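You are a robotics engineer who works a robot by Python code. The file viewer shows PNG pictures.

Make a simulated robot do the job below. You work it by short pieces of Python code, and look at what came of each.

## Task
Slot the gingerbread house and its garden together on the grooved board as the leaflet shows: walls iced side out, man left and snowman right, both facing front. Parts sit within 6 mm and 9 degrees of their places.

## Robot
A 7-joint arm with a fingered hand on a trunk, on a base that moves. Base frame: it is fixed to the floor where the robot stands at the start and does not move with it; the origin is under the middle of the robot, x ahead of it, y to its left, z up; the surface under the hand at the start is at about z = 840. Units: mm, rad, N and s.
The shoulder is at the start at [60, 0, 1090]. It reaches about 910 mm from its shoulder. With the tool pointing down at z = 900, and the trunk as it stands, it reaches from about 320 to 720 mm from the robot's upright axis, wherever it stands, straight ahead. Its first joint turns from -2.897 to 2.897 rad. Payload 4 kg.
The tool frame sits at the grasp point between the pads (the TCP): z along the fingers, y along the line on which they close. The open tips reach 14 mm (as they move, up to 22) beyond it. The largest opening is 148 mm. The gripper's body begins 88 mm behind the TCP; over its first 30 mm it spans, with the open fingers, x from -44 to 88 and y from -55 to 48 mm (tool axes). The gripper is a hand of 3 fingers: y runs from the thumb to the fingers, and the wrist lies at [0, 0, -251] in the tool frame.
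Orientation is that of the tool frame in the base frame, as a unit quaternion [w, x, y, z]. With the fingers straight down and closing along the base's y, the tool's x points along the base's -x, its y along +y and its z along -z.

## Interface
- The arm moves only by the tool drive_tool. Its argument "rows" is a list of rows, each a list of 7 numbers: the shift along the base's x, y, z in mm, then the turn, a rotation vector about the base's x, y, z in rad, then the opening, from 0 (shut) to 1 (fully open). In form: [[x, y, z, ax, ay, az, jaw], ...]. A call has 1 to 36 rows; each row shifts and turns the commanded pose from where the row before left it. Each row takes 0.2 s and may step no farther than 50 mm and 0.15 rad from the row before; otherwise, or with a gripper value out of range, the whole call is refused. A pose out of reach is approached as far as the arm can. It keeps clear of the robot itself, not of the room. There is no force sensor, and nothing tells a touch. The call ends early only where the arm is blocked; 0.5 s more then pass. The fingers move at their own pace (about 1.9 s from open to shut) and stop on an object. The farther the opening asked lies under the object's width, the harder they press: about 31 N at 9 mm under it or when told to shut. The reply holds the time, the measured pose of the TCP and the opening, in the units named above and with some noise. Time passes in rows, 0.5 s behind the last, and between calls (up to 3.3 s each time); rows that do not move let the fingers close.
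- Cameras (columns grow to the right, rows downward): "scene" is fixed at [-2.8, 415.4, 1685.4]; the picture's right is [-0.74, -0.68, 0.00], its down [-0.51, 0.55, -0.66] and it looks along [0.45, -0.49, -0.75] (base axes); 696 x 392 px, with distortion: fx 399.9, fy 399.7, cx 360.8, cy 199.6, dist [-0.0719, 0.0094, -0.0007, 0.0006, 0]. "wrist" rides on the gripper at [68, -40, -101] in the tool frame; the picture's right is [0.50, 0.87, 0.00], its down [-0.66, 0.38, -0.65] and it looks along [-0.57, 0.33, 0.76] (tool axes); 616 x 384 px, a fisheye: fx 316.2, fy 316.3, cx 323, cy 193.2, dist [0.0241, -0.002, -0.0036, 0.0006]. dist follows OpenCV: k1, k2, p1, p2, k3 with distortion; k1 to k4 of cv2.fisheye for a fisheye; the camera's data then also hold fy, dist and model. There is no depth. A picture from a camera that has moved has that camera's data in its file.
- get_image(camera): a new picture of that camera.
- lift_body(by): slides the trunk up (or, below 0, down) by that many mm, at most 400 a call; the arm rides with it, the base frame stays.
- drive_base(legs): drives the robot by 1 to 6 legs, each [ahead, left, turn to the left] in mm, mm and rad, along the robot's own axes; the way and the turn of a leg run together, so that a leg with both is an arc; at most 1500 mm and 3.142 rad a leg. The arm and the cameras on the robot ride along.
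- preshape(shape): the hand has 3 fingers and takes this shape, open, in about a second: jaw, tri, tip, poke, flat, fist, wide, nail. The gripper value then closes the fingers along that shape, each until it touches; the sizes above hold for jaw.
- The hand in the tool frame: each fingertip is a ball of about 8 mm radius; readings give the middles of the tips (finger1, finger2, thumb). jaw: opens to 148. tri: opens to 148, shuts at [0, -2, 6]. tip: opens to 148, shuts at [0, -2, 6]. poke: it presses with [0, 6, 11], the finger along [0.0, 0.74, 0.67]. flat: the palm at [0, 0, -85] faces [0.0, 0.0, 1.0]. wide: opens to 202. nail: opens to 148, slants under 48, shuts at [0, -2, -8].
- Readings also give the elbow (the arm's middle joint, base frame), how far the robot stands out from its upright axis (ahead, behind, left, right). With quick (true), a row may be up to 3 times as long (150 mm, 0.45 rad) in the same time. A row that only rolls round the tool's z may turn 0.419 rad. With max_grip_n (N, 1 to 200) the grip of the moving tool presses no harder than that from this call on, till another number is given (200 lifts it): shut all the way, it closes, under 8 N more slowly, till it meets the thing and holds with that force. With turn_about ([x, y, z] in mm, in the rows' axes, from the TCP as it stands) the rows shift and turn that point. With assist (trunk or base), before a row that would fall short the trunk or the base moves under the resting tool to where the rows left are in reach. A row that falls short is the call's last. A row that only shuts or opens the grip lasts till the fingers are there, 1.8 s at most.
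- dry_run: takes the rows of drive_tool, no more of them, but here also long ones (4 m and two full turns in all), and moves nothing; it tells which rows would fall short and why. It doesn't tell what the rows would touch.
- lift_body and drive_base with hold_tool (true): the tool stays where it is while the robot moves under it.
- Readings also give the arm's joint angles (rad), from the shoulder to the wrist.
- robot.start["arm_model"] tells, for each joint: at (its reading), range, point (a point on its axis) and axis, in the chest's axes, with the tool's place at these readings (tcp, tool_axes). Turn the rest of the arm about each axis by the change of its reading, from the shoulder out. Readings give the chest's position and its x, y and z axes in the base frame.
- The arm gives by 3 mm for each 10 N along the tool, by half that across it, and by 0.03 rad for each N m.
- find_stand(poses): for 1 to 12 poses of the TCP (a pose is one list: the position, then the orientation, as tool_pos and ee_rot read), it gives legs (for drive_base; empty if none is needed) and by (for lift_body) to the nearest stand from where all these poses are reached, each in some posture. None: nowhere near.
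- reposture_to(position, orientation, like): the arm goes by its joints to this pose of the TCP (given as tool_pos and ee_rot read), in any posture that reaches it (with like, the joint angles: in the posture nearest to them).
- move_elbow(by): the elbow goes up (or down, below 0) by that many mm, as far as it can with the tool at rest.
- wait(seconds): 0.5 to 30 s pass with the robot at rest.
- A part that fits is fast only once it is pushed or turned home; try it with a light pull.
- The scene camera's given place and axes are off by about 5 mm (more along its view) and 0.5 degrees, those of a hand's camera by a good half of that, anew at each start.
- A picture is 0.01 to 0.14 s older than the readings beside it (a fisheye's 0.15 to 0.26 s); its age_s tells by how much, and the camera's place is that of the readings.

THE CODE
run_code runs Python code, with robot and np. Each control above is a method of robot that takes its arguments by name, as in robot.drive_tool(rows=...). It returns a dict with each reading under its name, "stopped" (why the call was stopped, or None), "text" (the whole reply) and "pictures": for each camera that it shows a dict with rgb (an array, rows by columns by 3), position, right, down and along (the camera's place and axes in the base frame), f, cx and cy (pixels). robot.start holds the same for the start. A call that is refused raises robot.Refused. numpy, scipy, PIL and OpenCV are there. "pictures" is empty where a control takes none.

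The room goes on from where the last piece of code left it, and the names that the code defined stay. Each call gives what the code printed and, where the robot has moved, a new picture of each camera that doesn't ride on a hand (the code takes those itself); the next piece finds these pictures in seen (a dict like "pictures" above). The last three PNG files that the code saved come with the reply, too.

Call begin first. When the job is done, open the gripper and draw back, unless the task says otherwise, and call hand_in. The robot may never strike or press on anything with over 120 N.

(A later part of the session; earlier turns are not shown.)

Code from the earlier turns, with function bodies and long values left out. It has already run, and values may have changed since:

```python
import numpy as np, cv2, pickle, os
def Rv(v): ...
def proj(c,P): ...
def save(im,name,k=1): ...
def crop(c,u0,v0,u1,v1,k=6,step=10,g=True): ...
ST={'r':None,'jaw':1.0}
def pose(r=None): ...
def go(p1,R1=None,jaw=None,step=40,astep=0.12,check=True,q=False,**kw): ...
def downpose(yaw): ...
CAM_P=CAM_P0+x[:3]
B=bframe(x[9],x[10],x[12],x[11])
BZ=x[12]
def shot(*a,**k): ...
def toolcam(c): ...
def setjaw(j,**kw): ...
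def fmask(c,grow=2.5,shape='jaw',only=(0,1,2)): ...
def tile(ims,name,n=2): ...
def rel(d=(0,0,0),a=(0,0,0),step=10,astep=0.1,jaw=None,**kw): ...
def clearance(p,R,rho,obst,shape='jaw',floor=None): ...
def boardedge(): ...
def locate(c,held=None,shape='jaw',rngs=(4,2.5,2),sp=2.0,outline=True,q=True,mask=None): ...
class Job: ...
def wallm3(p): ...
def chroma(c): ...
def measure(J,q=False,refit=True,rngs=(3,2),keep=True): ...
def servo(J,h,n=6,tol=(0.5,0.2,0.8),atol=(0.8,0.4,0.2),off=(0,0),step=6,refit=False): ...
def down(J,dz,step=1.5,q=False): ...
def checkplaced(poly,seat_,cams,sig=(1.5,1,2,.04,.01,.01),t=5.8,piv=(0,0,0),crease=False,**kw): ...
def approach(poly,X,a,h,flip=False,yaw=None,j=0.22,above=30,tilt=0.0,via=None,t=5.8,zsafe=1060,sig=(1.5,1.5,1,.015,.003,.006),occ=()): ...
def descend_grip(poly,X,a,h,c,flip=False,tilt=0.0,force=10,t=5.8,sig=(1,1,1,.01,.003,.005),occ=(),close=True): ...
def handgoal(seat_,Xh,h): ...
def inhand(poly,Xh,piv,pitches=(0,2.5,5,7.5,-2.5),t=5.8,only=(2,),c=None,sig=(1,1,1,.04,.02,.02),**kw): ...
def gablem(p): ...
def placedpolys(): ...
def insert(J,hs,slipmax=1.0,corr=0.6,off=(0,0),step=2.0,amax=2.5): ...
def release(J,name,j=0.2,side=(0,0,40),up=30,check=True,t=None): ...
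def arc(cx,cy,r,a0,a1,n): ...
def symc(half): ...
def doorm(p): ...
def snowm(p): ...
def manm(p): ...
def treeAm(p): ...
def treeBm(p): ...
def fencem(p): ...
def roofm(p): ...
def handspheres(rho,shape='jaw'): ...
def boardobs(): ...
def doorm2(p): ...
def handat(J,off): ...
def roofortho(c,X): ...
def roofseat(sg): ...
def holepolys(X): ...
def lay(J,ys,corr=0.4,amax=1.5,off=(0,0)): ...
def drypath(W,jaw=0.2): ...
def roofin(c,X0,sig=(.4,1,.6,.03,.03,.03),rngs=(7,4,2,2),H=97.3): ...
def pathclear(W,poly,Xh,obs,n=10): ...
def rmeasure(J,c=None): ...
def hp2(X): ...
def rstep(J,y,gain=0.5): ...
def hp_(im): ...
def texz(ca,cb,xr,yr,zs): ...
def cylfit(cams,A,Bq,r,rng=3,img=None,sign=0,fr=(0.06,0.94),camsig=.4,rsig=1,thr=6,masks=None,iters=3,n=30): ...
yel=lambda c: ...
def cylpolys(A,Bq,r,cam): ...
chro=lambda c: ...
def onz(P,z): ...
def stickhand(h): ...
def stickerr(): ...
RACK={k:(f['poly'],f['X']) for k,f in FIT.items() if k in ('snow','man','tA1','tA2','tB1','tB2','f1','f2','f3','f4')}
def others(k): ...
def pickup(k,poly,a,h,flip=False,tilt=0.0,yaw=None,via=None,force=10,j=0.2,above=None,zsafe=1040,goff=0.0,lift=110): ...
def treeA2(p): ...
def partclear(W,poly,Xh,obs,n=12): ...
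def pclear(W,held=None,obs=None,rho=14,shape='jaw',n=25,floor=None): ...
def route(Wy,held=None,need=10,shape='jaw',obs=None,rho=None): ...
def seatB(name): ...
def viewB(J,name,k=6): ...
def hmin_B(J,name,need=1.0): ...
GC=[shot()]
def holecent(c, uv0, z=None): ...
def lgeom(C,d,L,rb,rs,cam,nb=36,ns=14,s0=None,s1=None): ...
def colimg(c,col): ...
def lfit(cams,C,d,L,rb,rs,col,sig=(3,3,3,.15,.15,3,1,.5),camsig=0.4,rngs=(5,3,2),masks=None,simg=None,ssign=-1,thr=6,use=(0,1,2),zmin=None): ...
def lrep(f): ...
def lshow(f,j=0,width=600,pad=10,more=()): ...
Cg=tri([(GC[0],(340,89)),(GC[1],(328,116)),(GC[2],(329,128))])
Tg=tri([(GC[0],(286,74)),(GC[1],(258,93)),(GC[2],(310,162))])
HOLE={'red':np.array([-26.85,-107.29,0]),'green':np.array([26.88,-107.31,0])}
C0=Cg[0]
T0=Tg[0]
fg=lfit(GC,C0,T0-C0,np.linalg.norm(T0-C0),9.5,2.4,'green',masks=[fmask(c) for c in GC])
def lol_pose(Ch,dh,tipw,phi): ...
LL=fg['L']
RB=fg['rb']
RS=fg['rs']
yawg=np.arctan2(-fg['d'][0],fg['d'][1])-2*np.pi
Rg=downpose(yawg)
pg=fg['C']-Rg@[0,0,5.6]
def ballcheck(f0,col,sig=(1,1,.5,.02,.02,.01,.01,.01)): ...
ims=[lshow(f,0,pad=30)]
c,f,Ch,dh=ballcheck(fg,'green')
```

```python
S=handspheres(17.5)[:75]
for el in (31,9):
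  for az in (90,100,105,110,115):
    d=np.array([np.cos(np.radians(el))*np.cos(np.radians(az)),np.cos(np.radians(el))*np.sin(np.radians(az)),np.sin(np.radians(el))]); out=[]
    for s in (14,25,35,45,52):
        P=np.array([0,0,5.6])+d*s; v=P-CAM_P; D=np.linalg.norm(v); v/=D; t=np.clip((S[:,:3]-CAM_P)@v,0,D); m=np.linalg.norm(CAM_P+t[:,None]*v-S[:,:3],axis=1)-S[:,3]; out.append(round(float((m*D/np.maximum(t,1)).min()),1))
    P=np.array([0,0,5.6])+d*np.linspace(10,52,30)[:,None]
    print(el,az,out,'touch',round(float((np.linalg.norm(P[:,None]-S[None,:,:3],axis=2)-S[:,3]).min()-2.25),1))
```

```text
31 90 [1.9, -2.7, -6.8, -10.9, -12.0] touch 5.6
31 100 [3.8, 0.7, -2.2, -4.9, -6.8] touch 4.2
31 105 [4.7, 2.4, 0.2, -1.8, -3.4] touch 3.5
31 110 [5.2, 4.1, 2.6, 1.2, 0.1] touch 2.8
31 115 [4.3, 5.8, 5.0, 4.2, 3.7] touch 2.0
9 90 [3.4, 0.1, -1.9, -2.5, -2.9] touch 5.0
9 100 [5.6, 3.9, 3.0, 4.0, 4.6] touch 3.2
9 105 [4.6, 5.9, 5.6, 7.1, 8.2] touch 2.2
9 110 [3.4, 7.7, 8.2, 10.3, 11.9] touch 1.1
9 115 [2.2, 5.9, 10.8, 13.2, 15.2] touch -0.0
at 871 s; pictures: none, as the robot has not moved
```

```python
rel([0,0,1.0],[0,0,np.radians(22)],astep=0.08); ST['yaw']=yawg+np.radians(22)
for i in range(4):
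    c,f,Ch,dh=ballcheck(fg,'green'); e=Ch-[0,0,5.5]
    if np.abs(e).max()<0.65: break
    rel(c['hR']@e*0.8,step=3)
setjaw(0,max_grip_n=7); rel(); c,f,Ch,dh=ballcheck(fg,'green'); ims=[lshow(f,0,pad=30)]; print(c['grip'])
rel([0,0,12],step=3); c2=shot(); rel([0,0,50],step=12); c3=shot()
tile([crop(x,250,100,430,240,k=3.5,g=False) for x in (c,c2,c3)],'o.png',3)
```

```text
ball in hand [ 0.25 -0.28  5.63] dir [-0.348, 0.782, 0.518] n [45] 0.14 hand [ 444.75 -225.88  875.64] tips [[23.3, 13.3, 6.1], [-23.3, 13.2, 5.7], [0.2, -26.0, 6.2]]
ball in hand [0.9  0.97 5.59] dir [-0.331, 0.79, 0.515] n [2] 1.36 hand [ 444.75 -225.87  875.64] tips [[15.6, 8.0, 4.8], [-13.5, 8.3, 6.3], [-0.7, -15.9, 6.3]]
16.0
at 879 s; pictures: scene, o.png
```

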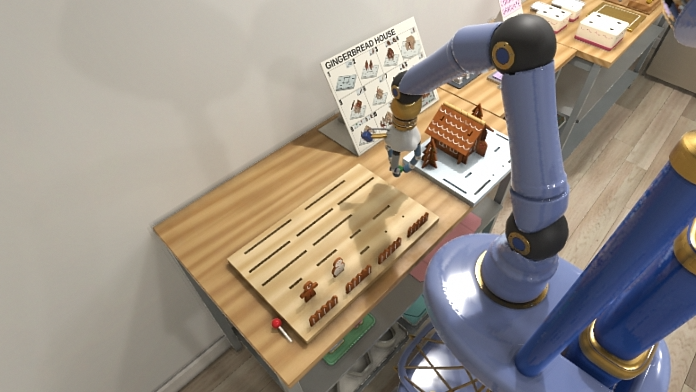

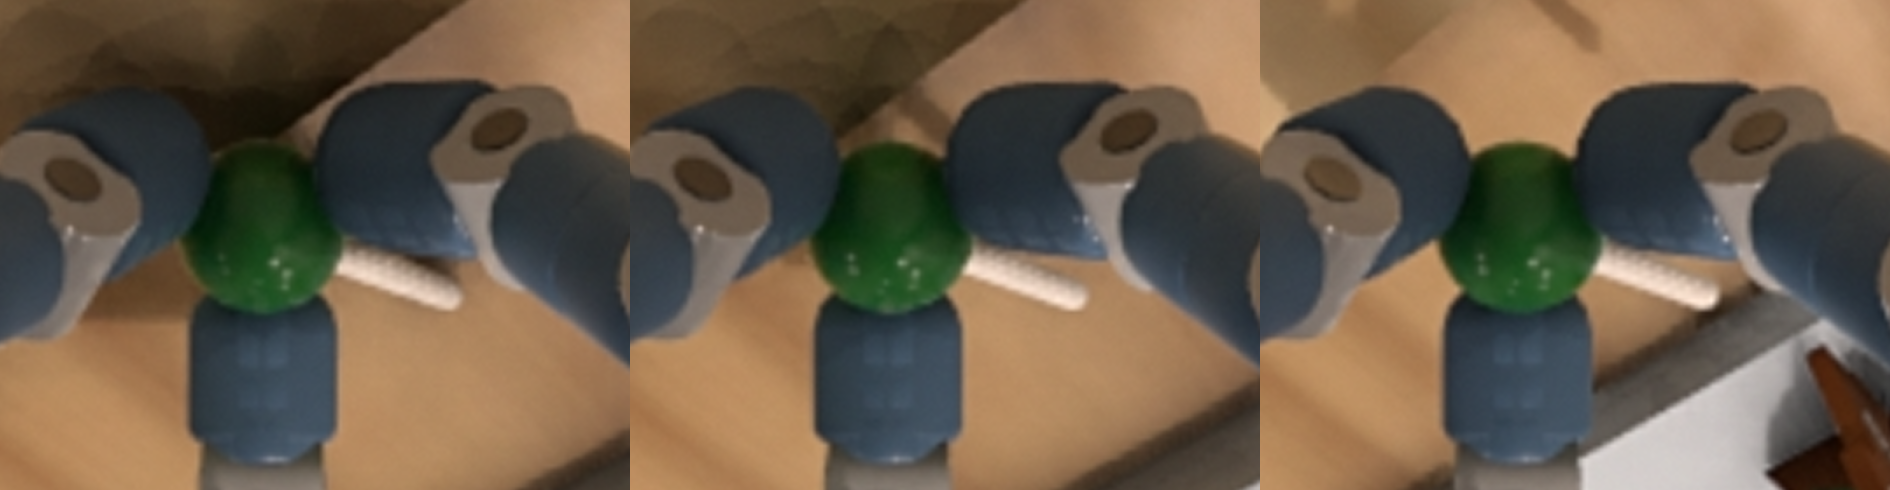

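```python
def lgeom(C,d,L,rb,rs,cam,nb=36,ns=14,s0=None,s1=None):
    cp=np.array(cam['position']); v=C-cp; D=np.linalg.norm(v); v/=D
    e1=d-v*(d@v); sn=np.linalg.norm(e1); e1/=sn; e2=np.cross(v,e1); a=np.linspace(0,2*np.pi,nb,endpoint=False)[:,None]
    N=np.cos(a)*e1+np.sin(a)*e2; T=-np.sin(a)*e1+np.cos(a)*e2; k=rb/D
    Pb=C-v*rb*k+N*rb*np.sqrt(1-k*k)
    s=np.linspace(rb+4,L-rs-.5,ns)[:,None]; Q=C+d*s; n_=np.cross(d,Q-cp); n_/=np.linalg.norm(n_,axis=1)[:,None]
    Ps=np.vstack([Q+n_*rs,Q-n_*rs]); Ns=np.vstack([n_,-n_]); Ts=np.tile(d,(2*ns,1))
    E=C+d*(L-rs); w=(E-cp)/np.linalg.norm(E-cp); n0=np.cross(d,w); n0/=np.linalg.norm(n0); m=d-w*(d@w); m/=np.linalg.norm(m)
    b=np.array([-.9,-.45,0,.45,.9])[:,None]; Ne=np.cos(b)*m+np.sin(b)*n0; Pe=E+rs*Ne; Te=-np.sin(b)*m+np.cos(b)*n0
    return np.vstack([Pb,Ps,Pe]),np.vstack([N,Ns,Ne]),np.vstack([T,Ts,Te]),np.r_[np.zeros(nb),np.ones(2*ns),2*np.ones(5)].astype(int)
def colimg(c,col):
    r=c['rgb'].astype(float)
    if col=='green': return r[...,1]-np.maximum(r[...,0],r[...,2])
    return r[...,0]-r[...,1]*1.6
fg=lfit(GC,fg['C'],fg['d'],fg['L'],RB,RS,'green',masks=[fmask(c) for c in GC]); lrep(fg)
LL=fg['L']; RB=fg['rb']; RS=fg['rs']
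def lmask(c):
    r=c['rgb'].astype(float); m=((r[...,2]>r[...,0]*1.15+3)&(r[...,2]>r[...,1]*1.0)).astype(np.uint8)
    m=cv2.morphologyEx(m,cv2.MORPH_OPEN,np.ones((2,2),np.uint8)); return cv2.dilate(m,np.ones((5,5),np.uint8))
def linhand(c,Ch,dh,col,sig=(1,1,1,.06,.06,.01,.01,.01),rngs=(5,3,2),**kw):
    f=lfit([toolcam(c)],Ch,dh,LL,RB,RS,col,sig=sig,camsig=0,masks=[lmask(c)],rngs=rngs,**kw); lrep(f); return f
Ch0=np.array([0,0,5.6]); dh0=np.array([-.348,.782,.518])
fs=[linhand(x,Ch0,dh0,'green') for x in (c,c2,c3)]
tile([lshow(x) for x in fs],'o.png',3)
```

```text
C [ 444.06 -226.3   870.29] d [-0.074, -0.854, -0.514] L 53.46 rb 10.30 rs 2.22 tip [ 440.11 -271.98  842.8 ] sd [0.335, 0.256, 0.719, 0.003, 0.004, 0.32, 0.045, 0.032] n [64, 64, 56] 0.11
C [1.   0.71 6.16] d [-0.3, 0.763, 0.573] L 53.46 rb 10.30 rs 2.22 tip [-15.05  41.48  36.8 ] sd [0.504, 0.281, 0.662, 0.005, 0.003, 0.01, 0.01, 0.01] n [32] 0.12
C [1.28 0.25 5.78] d [-0.291, 0.782, 0.551] L 53.46 rb 10.30 rs 2.22 tip [-14.26  42.07  35.24] sd [0.319, 0.202, 0.458, 0.004, 0.003, 0.01, 0.01, 0.01] n [40] 0.18
C [ 1.97 -0.22  4.8 ] d [-0.282, 0.792, 0.542] L 53.46 rb 10.30 rs 2.22 tip [-13.09  42.1   33.79] sd [0.256, 0.147, 0.397, 0.006, 0.004, 0.01, 0.01, 0.01] n [38] 0.14
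at 879 s; pictures: o.png
```

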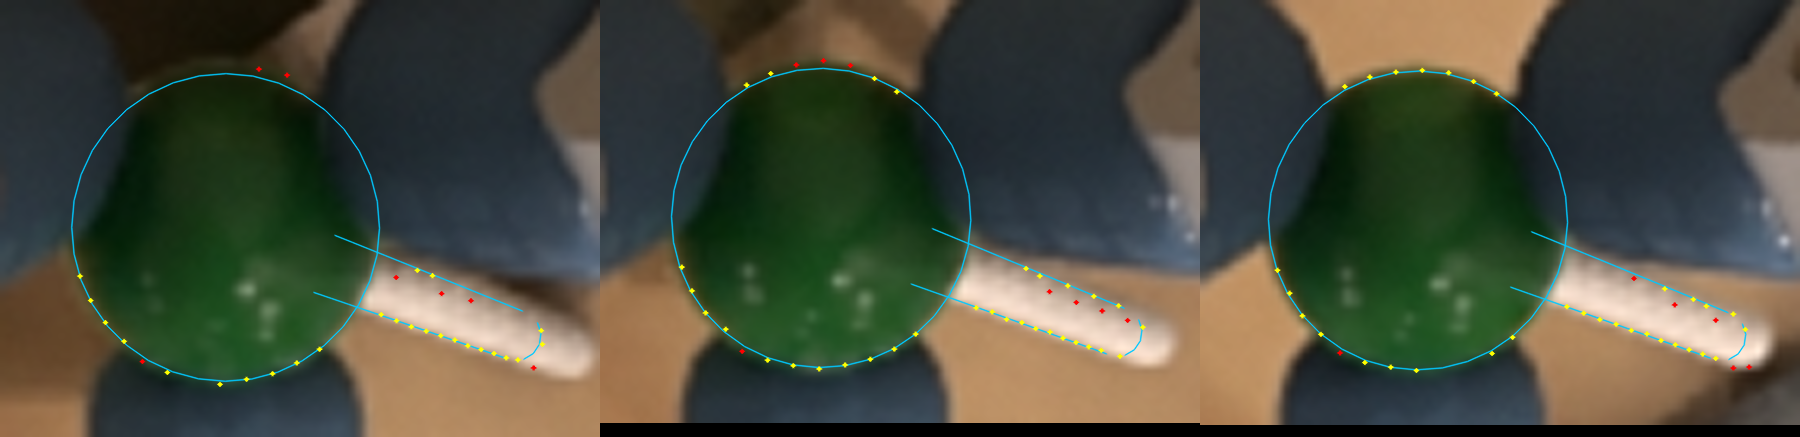

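```python
def white(c):
    r=c['rgb'].astype(float); return r[...,2]-0.5*r[...,0]
def linhand2(c,Ch,dh,col,els=(0,-4,-8,4),simg=white,q=False,**kw):
    best=None; v=Ch-CAM_P; ax=np.cross(dh,v); ax/=np.linalg.norm(ax)
    for e in els:
        f=lfit([toolcam(c)],Ch,Rv(ax*np.radians(e))@dh,LL,RB,RS,col,sig=kw.get('sig',(.7,.7,.7,.1,.1,.01,.01,.01)),camsig=0,masks=[lmask(c)],rngs=(5,3,2),simg=simg,ssign=kw.get('ssign',-1),thr=kw.get('thr',4))
        i=f['O'][0][0]; s=((np.abs(f['res'][0])<0.45)*np.where(i>=64,4,1)).sum()
        if best is None or s>best[0]: best=(s,f)
    if not q: lrep(best[1])
    return best[1]
fs=[linhand2(x,np.array([.8,0,5.5]),dh0,'green') for x in (c,c2,c3)]
fg2=lfit(GC,fg['C'],fg['d'],fg['L'],RB,RS,'green',masks=[fmask(c) for c in GC],simg=white,thr=4); lrep(fg2)
tile([lshow(x) for x in fs]+[lshow(fg2,j) for j in range(3)],'o.png',3)
```

```text
C [1.32 0.5  5.73] d [-0.247, 0.825, 0.509] L 53.46 rb 10.30 rs 2.22 tip [-11.89  44.58  32.94] sd [0.283, 0.181, 0.408, 0.003, 0.002, 0.01, 0.01, 0.01] n [42] 0.27
C [1.41 0.14 5.56] d [-0.258, 0.82, 0.511] L 53.46 rb 10.30 rs 2.22 tip [-12.38  43.97  32.9 ] sd [0.27, 0.177, 0.39, 0.003, 0.002, 0.01, 0.01, 0.01] n [43] 0.18
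C [ 1.92 -0.18  4.84] d [-0.256, 0.82, 0.512] L 53.46 rb 10.30 rs 2.22 tip [-11.76  43.65  32.22] sd [0.228, 0.142, 0.341, 0.003, 0.002, 0.01, 0.01, 0.01] n [43] 0.15
C [ 444.05 -226.29  870.28] d [-0.074, -0.854, -0.515] L 53.54 rb 10.30 rs 2.25 tip [ 440.1  -272.02  842.73] sd [0.335, 0.256, 0.719, 0.003, 0.004, 0.315, 0.045, 0.03] n [64, 64, 56] 0.10
at 879 s; pictures: o.png
```

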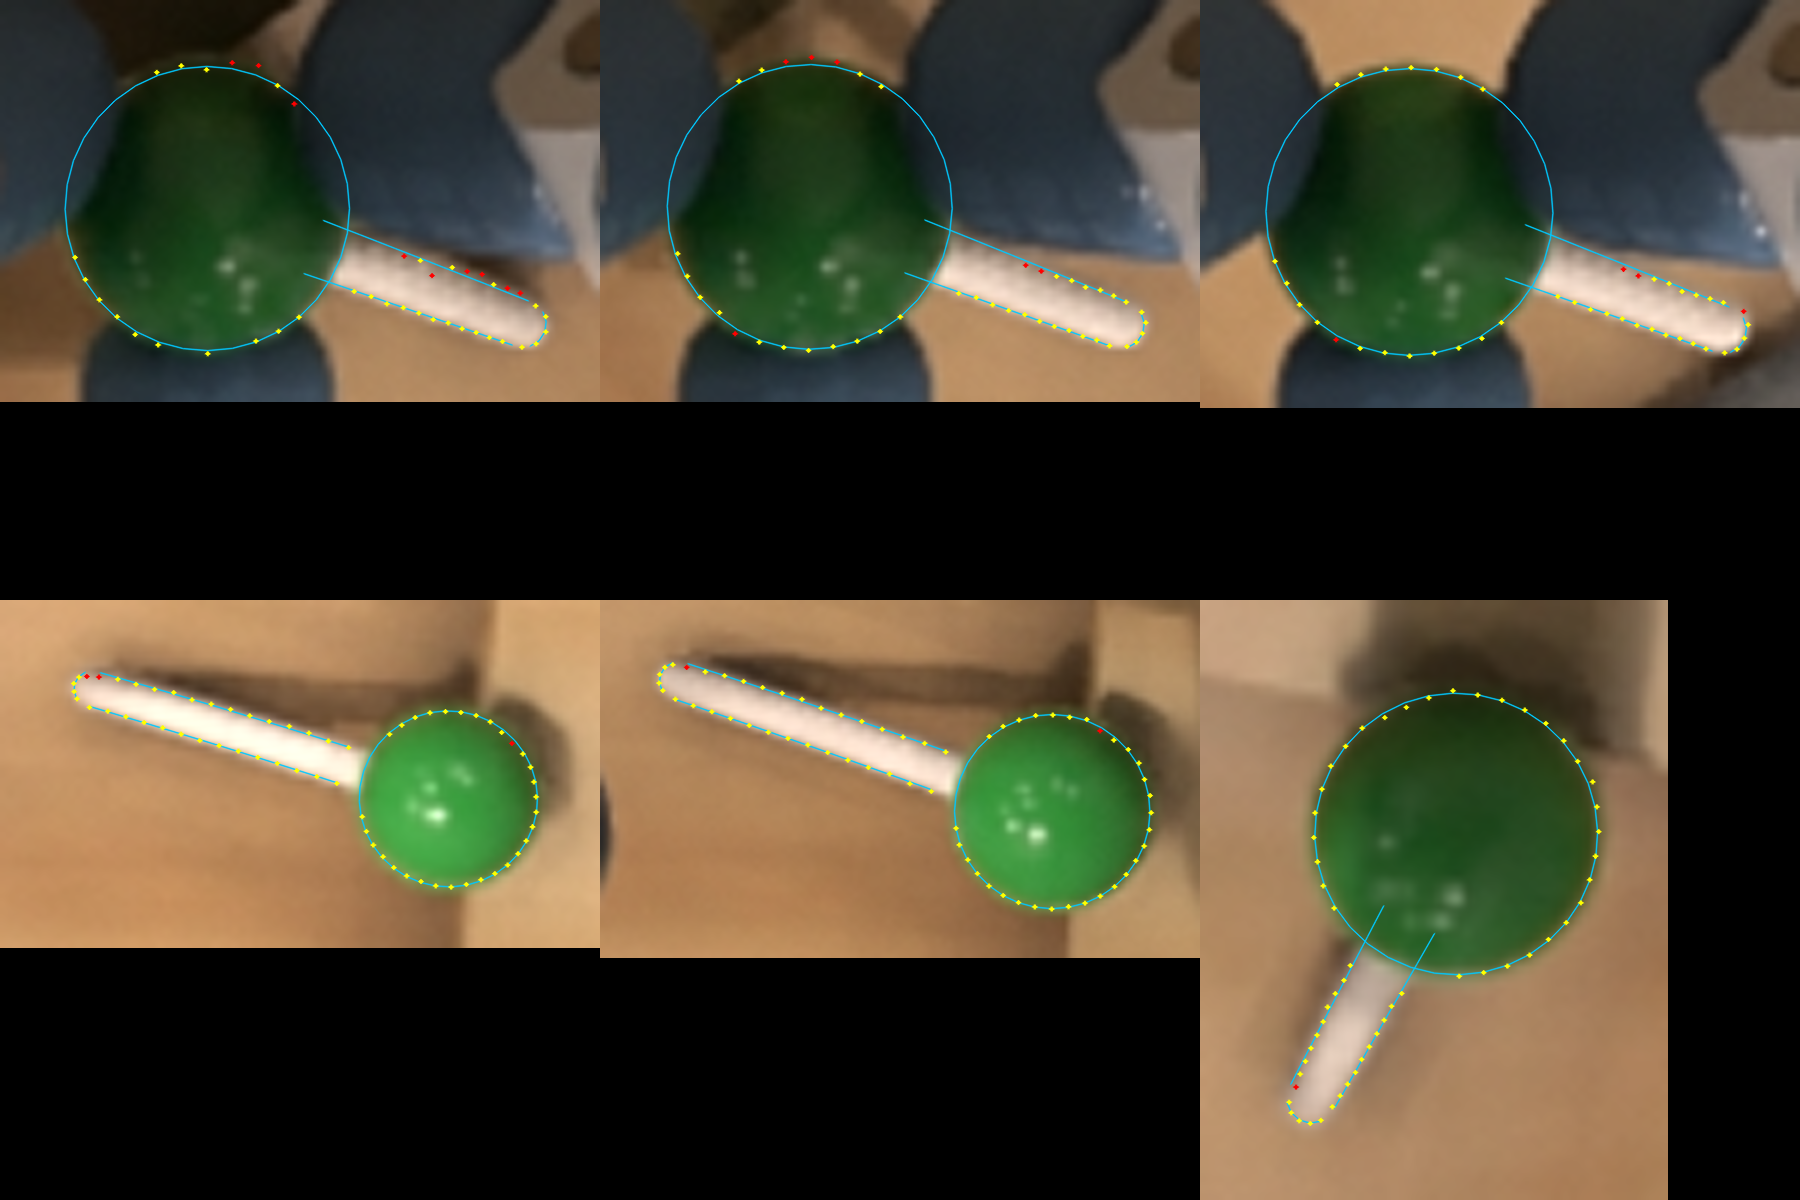

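```python
Ch=np.array([1.5,0.1,5.4]); dh=np.array([-.257,.82,.511]); dh/=np.linalg.norm(dh)
hw=B[0]+B[1]@HOLE['green']; phi=np.radians(20)
p,R=lol_pose(Ch,dh,hw+[0,0,12],phi); print(p,R.round(2)); print(clearance(p-[0,0,26],R,26,boardobs(),floor=BZ))
ye=np.arctan2(*(np.array([-1,1])*(Rv(np.cross(R[:,2],[0,0,-1])/np.linalg.norm(np.cross(R[:,2],[0,0,-1]))*np.arccos(-R[2,2]))@R)[:2,1]))-2*np.pi; print(ye)
p0,_=pose()
route([([430,-230,1010],ST['yaw']),([320,-290,1020],-3.3),([255,-400,1010],-3.8),([230,-490,1000],ye),(p+[-15,-5,50],ye,R),(p,ye,R)],need=15,rho=18)
c=shot(); print(ST['r']['joint angles'],ST['r']['elbow']); save(cv2.resize(c['rgb'],None,fx=2.5,fy=2.5,interpolation=cv2.INTER_CUBIC),'o.png')
```

```text
[ 261.12 -509.95  927.32] [[ 0.47 -0.36  0.81]
 [-0.84 -0.45  0.29]
 [ 0.26 -0.82 -0.51]]
{'floor': 14.4, 'door': 51.3, 'wallR': 69.8, 'roofR': 70.9, 'roofL': 80.1}
-4.059605217721637
part (1000000000.0,) hand (57.8, 'door', 5, 1.0)
rows [1, 2, 3, 4, 6, 7]
every row is in reach
[1.365, 0.742, -0.257, 1.897, 1.127, 1.391, 0.136] [99.9, -392.8, 1315.2]
at 887 s; pictures: scene, o.png
```

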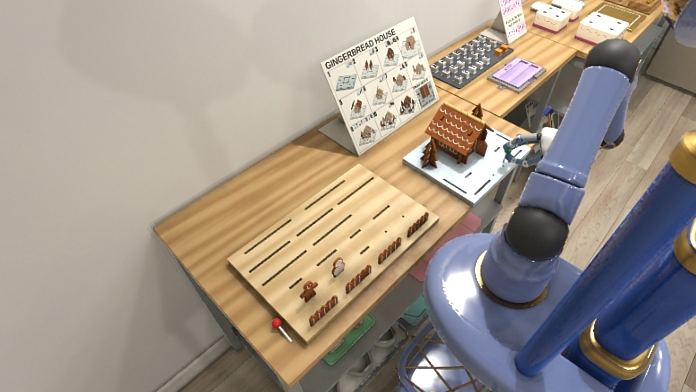

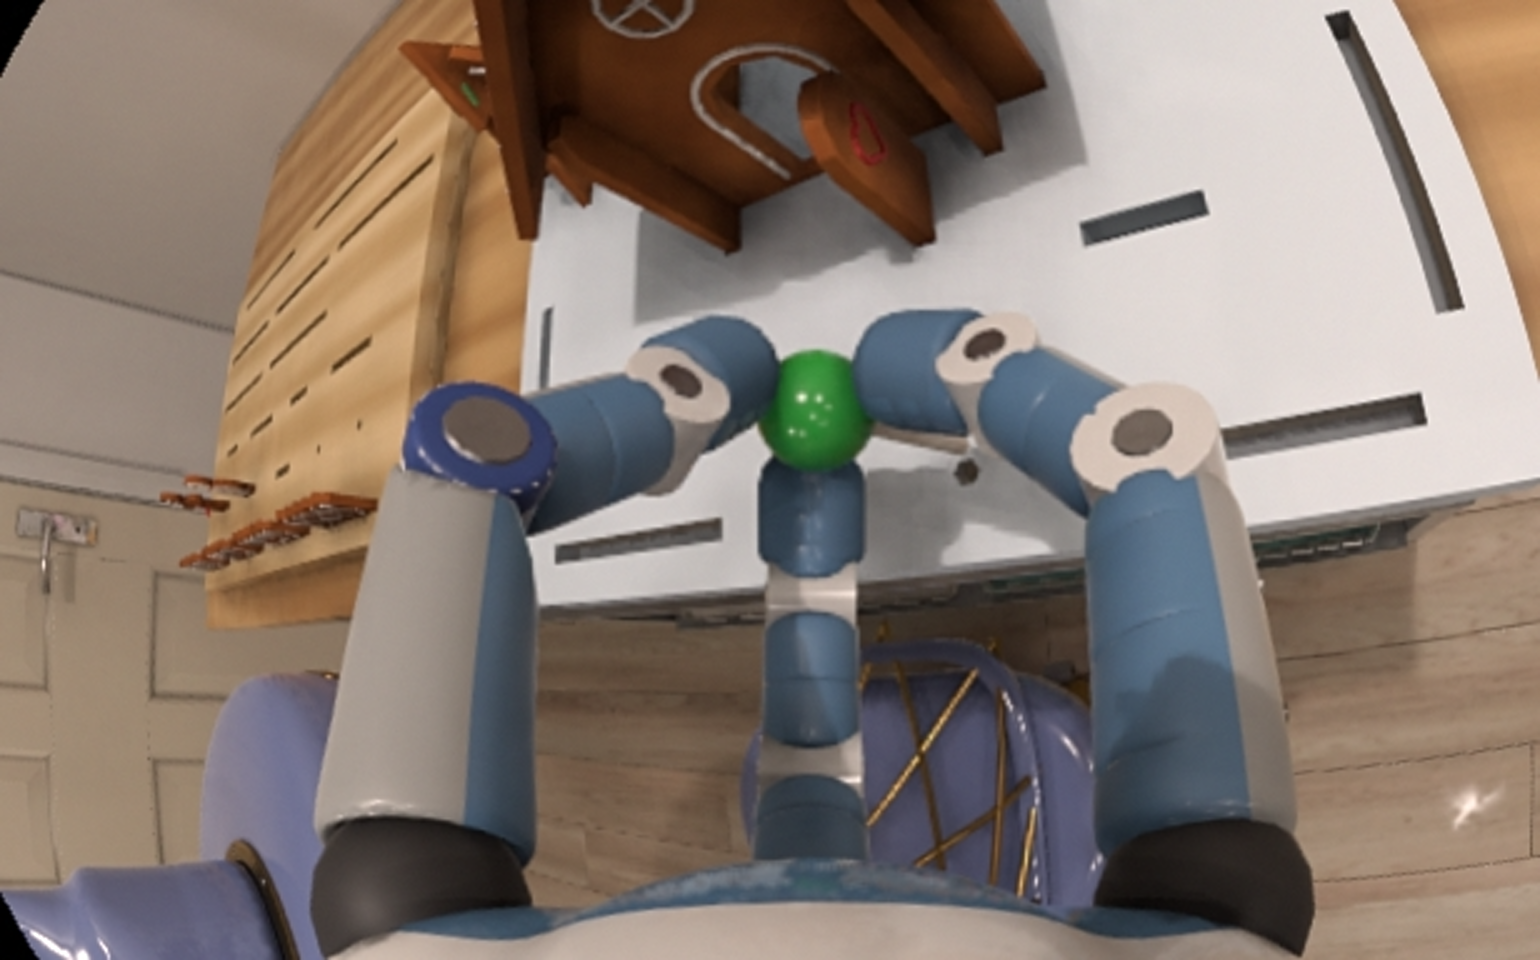

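```python
ca=c; robot.wait(seconds=2); cb=shot()
print(ca['tips'].tolist(),cb['tips'].tolist(),c3['tips'].tolist())
tile([crop(x,295,130,415,210,k=8,g=True) for x in (ca,cb)]+[crop(c3,295,130,415,210,k=8,g=True)],'o.png',2)
```

```text
[[14.3, 9.0, 4.5], [-13.0, 9.0, 5.6], [0.5, -14.5, 6.9]] [[14.3, 9.0, 4.5], [-13.0, 9.0, 5.6], [0.5, -14.5, 6.9]] [[14.1, 8.8, 5.4], [-13.7, 8.3, 6.1], [-0.7, -15.9, 6.3]]
at 890 s; pictures: scene, o.png
```

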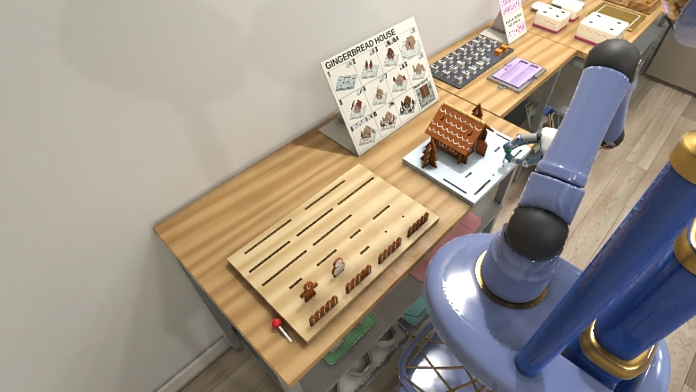

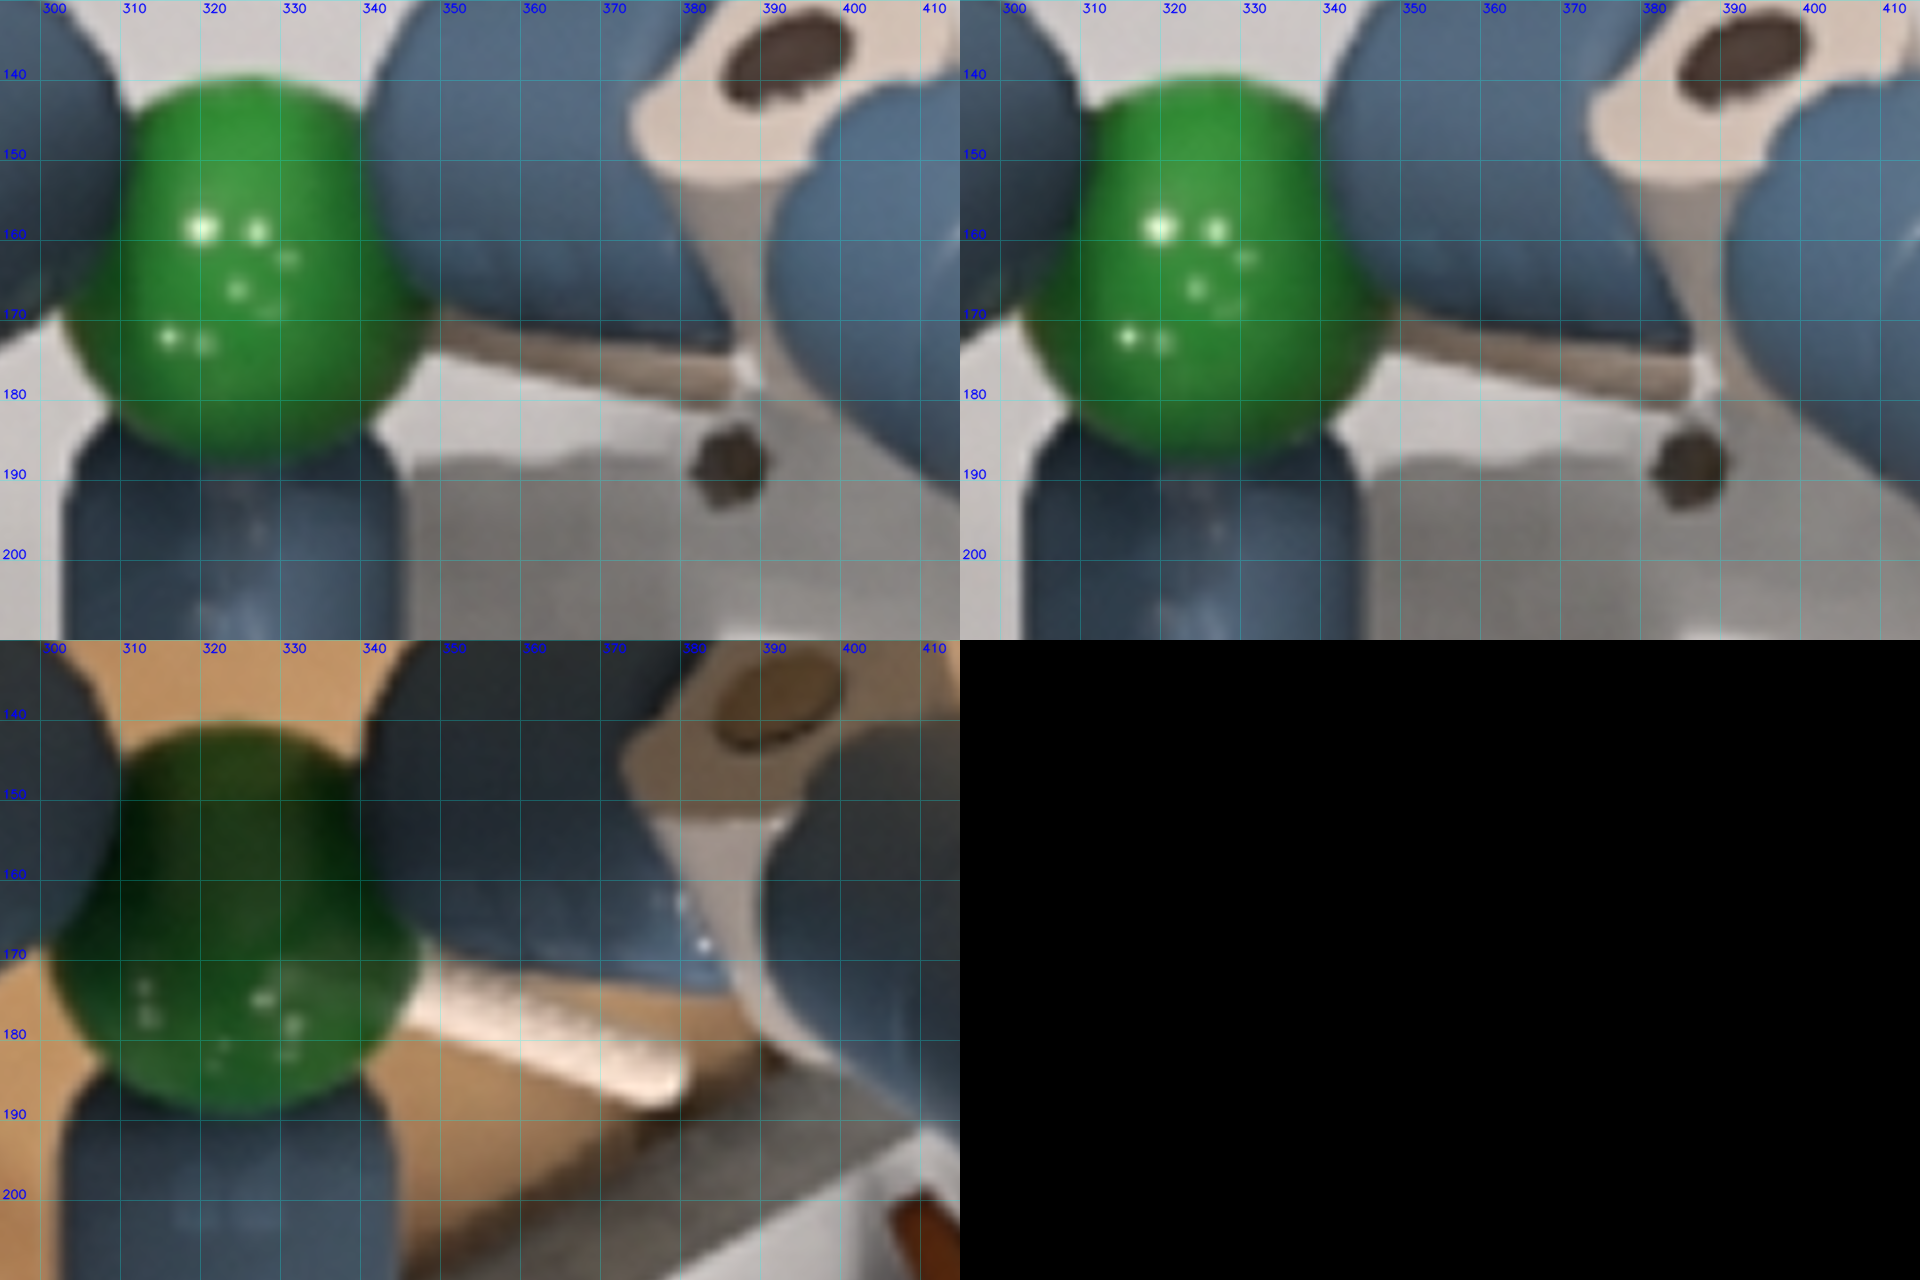

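```python
def blueimg(c): return c['rgb'][...,2].astype(float)
class LJ: pass
def lmeasure(K,c=None,els=(0,),q=False,keep=True,sig=(.5,.5,.5,.1,.1,.01,.01,.01),refit=True):
    c=c or shot(); K.slip=np.zeros(3)
    if refit:
        f=linhand2(c,K.Ch,K.dh,K.col,els=els,simg=K.simg,ssign=K.ssign,q=True,sig=sig); K.f=f
        K.slip=(f['C']+f['d']*LL)-(K.Ch+K.dh*LL); K.dC=f['C']-K.Ch
        if keep: K.Ch,K.dh=f['C'],f['d']
    tc=toolcam(c); m=fmask(c)
    for s in np.linspace(0,LL,20): u=proj(tc,K.Ch+K.dh*s)[0]; cv2.circle(m,(int(u[0]),int(u[1])),28 if s==0 else 8,1,-1)
    for g in globals().get('LOLS',{}).values():
        for s in np.linspace(0,LL,20): u=proj(c,B[0]+B[1]@(g[0]+g[1]*s))[0]; cv2.circle(m,(int(u[0]),int(u[1])),22 if s==0 else 7,1,-1)
    cc=locate(c,mask=m); K.c=cc; hw=B[0]+B[1]@HOLE[K.col]
    K.tip=cc['hp']+cc['hR']@(K.Ch+K.dh*LL); K.e=(K.tip-hw)@B[1]; K.dw=(cc['hR']@K.dh)@B[1]
    uv=tuple(HOLE[K.col][:2])
    for i in range(2): a=holecent(cc,uv); uv=a[:2] if a[2]>5 else uv
    if not q: print('tip',K.e,'lean',np.degrees(K.dw[:2]),'| slip',(cc['hR']@K.slip)@B[1],'C',K.Ch,'n',K.f['n'],'%.2f'%K.f['med'],'| hole seen',np.array(uv)-HOLE[K.col][:2],'%.0f'%a[2],'loc',cc['loc']['x'][:3],cc['loc']['n'])
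    return K.e
def lmove(K,off,rot=True,gain=1.0,step=5):
    cc=K.c; hw=B[0]+B[1]@(HOLE[K.col]+off); a=np.cross(cc['hR']@K.dh,[0,0,-1.]) if rot else np.zeros(3); R=Rv(a)@cc['hR']
    p=hw-R@(K.Ch+K.dh*LL); rel((p-cc['hp'])*gain,a,step=step,astep=0.04)
def lview(K,width=900):
    cc=K.c; a=np.radians(np.arange(0,361,60))[:,None]; hx=B[0]+(HOLE[K.col]+3.35*np.hstack([np.cos(a),np.sin(a),0*a]))@B[1].T
    hx=(hx-cc['hp'])@cc['hR']; ax=(B[0]+(HOLE[K.col]+np.array([[0,0,0],[0,0,40.]]))@B[1].T-cc['hp'])@cc['hR']
    return lshow(K.f,0,width=width,pad=12,more=[hx,ax])
K=LJ(); K.col='green'; K.Ch=Ch; K.dh=Rv([0,0,-.1])@dh; K.simg=blueimg; K.ssign=1
lmeasure(K,cb,els=(0,-3,-6,-9,3)); lmeasure(K,cb); lrep(K.f); tile([lview(K)],'o.png',1)
```

```text
tip [ 4.38  3.68 11.19] lean [4.1 3.2] | slip [ 0.05  1.73 -0.37] C [2.19 0.46 5.9 ] n [34] 0.08 | hole seen [ 0.22 -0.03] 29 loc [1.06 0.09 0.41] 61
tip [ 4.34  3.7  11.12] lean [4.12 3.19] | slip [-0.04  0.02 -0.08] C [2.14 0.49 5.99] n [34] 0.08 | hole seen [ 0.22 -0.03] 29 loc [1.06 0.09 0.41] 61
C [2.14 0.49 5.99] d [-0.171, 0.83, 0.53] L 53.46 rb 10.30 rs 2.22 tip [-7.03 44.88 34.34] sd [0.185, 0.145, 0.299, 0.003, 0.002, 0.01, 0.01, 0.01] n [34] 0.08
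at 890 s; pictures: o.png
```

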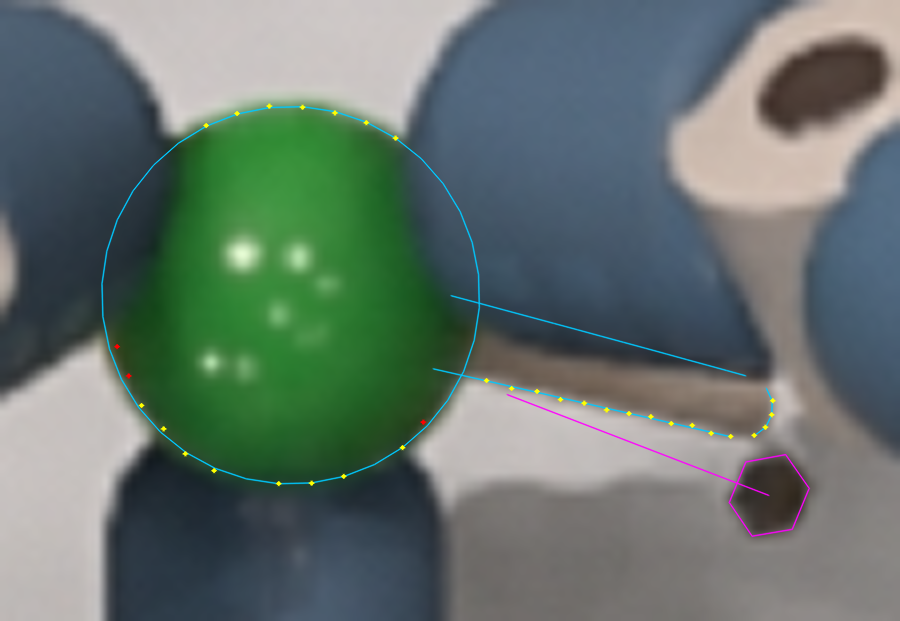

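```python
lmove(K,[0,0,8]); lmeasure(K,els=(0,-2,2))
for i in range(5):
    lmove(K,[0,0,3],rot=np.abs(np.degrees(K.dw[:2])).max()>0.6,gain=0.85); lmeasure(K)
    if np.abs(K.e[:2]).max()<0.4 and abs(K.e[2]-3)<1.2: break
tile([lview(K)],'o.png',1)
```

```text
tip [ 2.49 -1.    7.68] lean [ 2.45 -1.03] | slip [ 2.09 -0.83  0.07] C [2.1  0.46 5.99] n [32] 0.23 | hole seen [0.01 1.33] 42 loc [0.66 0.22 0.16] 56
tip [0.12 1.92 3.75] lean [-0.69  1.91] | slip [-0.18  1.55 -0.04] C [2.43 0.56 6.07] n [34] 0.18 | hole seen [-0.4  -0.32] 23 loc [ 0.8  -0.2   0.13] 57
tip [-0.31 -0.49  3.17] lean [-0.43 -0.96] | slip [-0.56 -0.72  0.08] C [2.34 0.47 6.05] n [29] 0.18 | hole seen [-1.4  -0.61] 49 loc [0.68 0.32 0.35] 56
tip [ 0.23 -0.85  3.16] lean [ 0.17 -0.08] | slip [ 0.11 -0.09  0.01] C [2.28 0.39 6.14] n [31] 0.18 | hole seen [-1.85 -0.63] 47 loc [1.88 0.65 0.53] 54
tip [-0.1  -0.81  3.11] lean [ 0.75 -0.6 ] | slip [ 0.29 -0.65  0.04] C [1.96 0.35 6.03] n [33] 0.24 | hole seen [-1.31 -0.74] 53 loc [0.03 0.34 0.44] 56
tip [-0.37  0.07  2.7 ] lean [ 0.11 -0.02] | slip [-0.01 -0.14 -0.03] C [1.92 0.39 6.02] n [32] 0.15 | hole seen [-2.31 -0.25] 41 loc [0.4  0.83 0.55] 57
at 897 s; pictures: scene, o.png
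```

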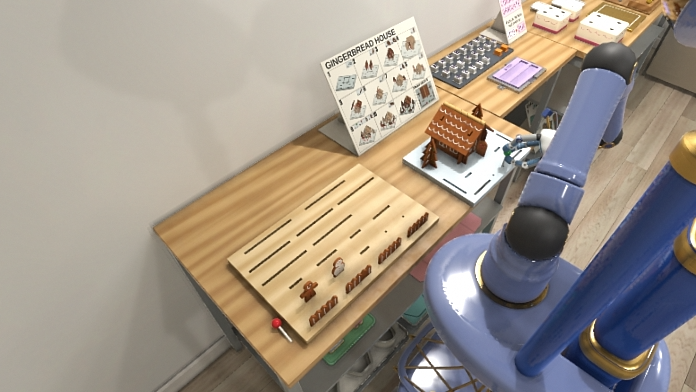

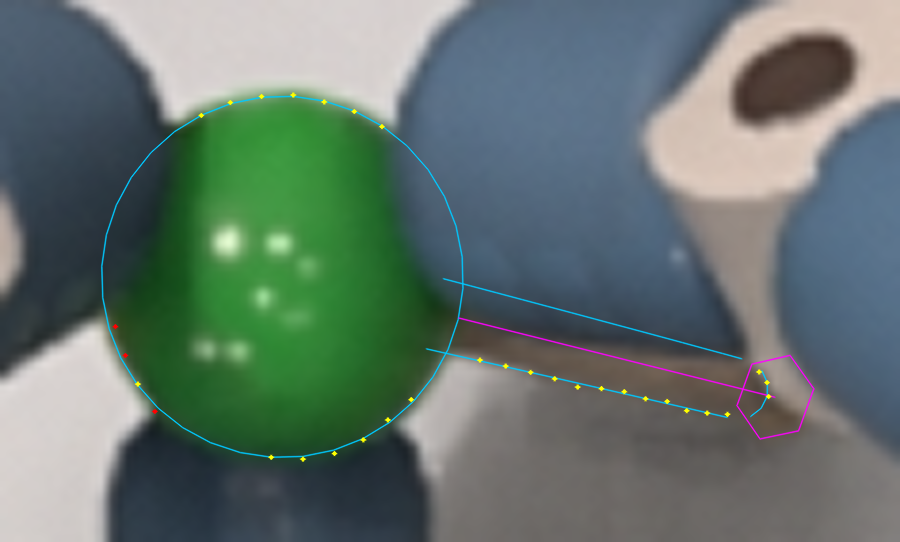

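```python
cn=K.c; rel([0,0,9],step=4); cc2=shot()
rel(B[1]@[0,5,0]); cc3=shot()
tile([crop(x,340,155,410,205,k=13,g=True) for x in (cb,cn,cc2,cc3)],'o.png',2)
```

```text
at 900 s; pictures: scene, o.png
```

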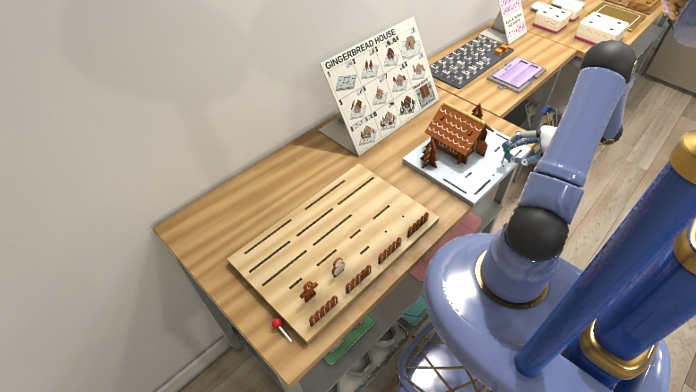

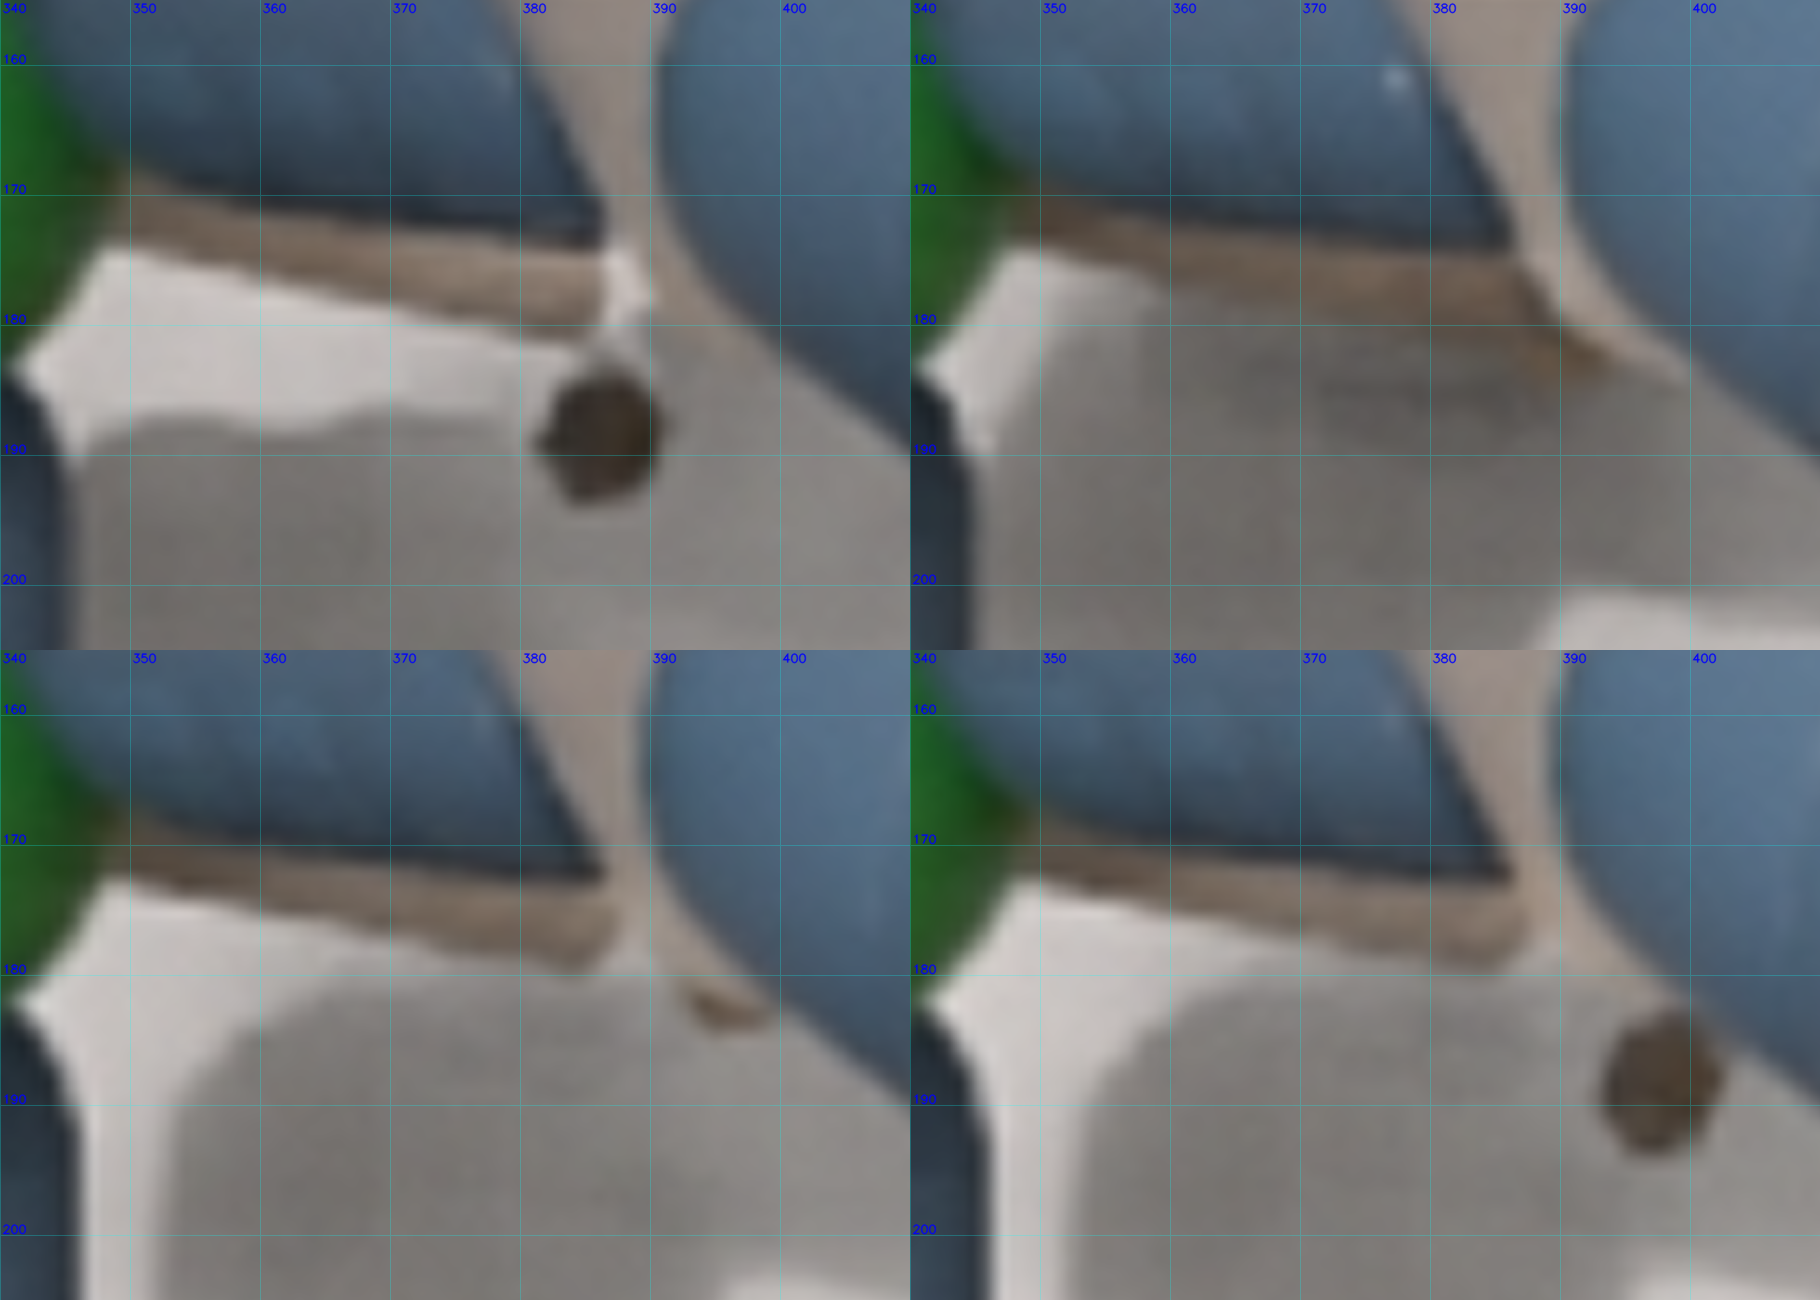

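```python
_lmask=lmask
def lmask(c):
    m=_lmask(c); cv2.fillPoly(m,[np.array([[384,150],[385,174],[389,176],[391,181],[400,186],[420,186],[420,150]],np.int32)],1); return m
K.Ch=np.array([2.1,0.45,5.95]); K.dh=np.array([-0.165,0.83,0.53]); K.dh/=np.linalg.norm(K.dh)
lmeasure(K,cc2,keep=False); lrep(K.f); i1=lview(K,700); lmeasure(K,cc3); lrep(K.f); i2=lview(K,700)
tile([i1,i2],'o.png')
```

```text
tip [-1.49 -0.27 11.29] lean [-1.68  1.03] | slip [ 0.52  0.78 -0.08] C [2.1  0.45 5.95] n [34] 0.13 | hole seen [2.16 1.3 ] 50 loc [-0.05  0.22  0.33] 54
C [2.33 0.5  6.1 ] d [-0.154, 0.83, 0.536] L 53.46 rb 10.30 rs 2.22 tip [-5.91 44.87 34.78] sd [0.197, 0.131, 0.301, 0.004, 0.002, 0.01, 0.01, 0.01] n [34] 0.13
tip [-0.8   6.24 11.4 ] lean [-1.18  1.65] | slip [ 0.58  0.75 -0.08] C [2.26 0.51 6.06] n [33] 0.15 | hole seen [1.53 1.27] 48 loc [ 0.24 -0.28 -0.  ] 55
C [2.26 0.51 6.06] d [-0.152, 0.83, 0.536] L 53.46 rb 10.30 rs 2.22 tip [-5.87 44.9  34.73] sd [0.194, 0.148, 0.304, 0.004, 0.002, 0.01, 0.01, 0.01] n [33] 0.15
at 900 s; pictures: o.png
```

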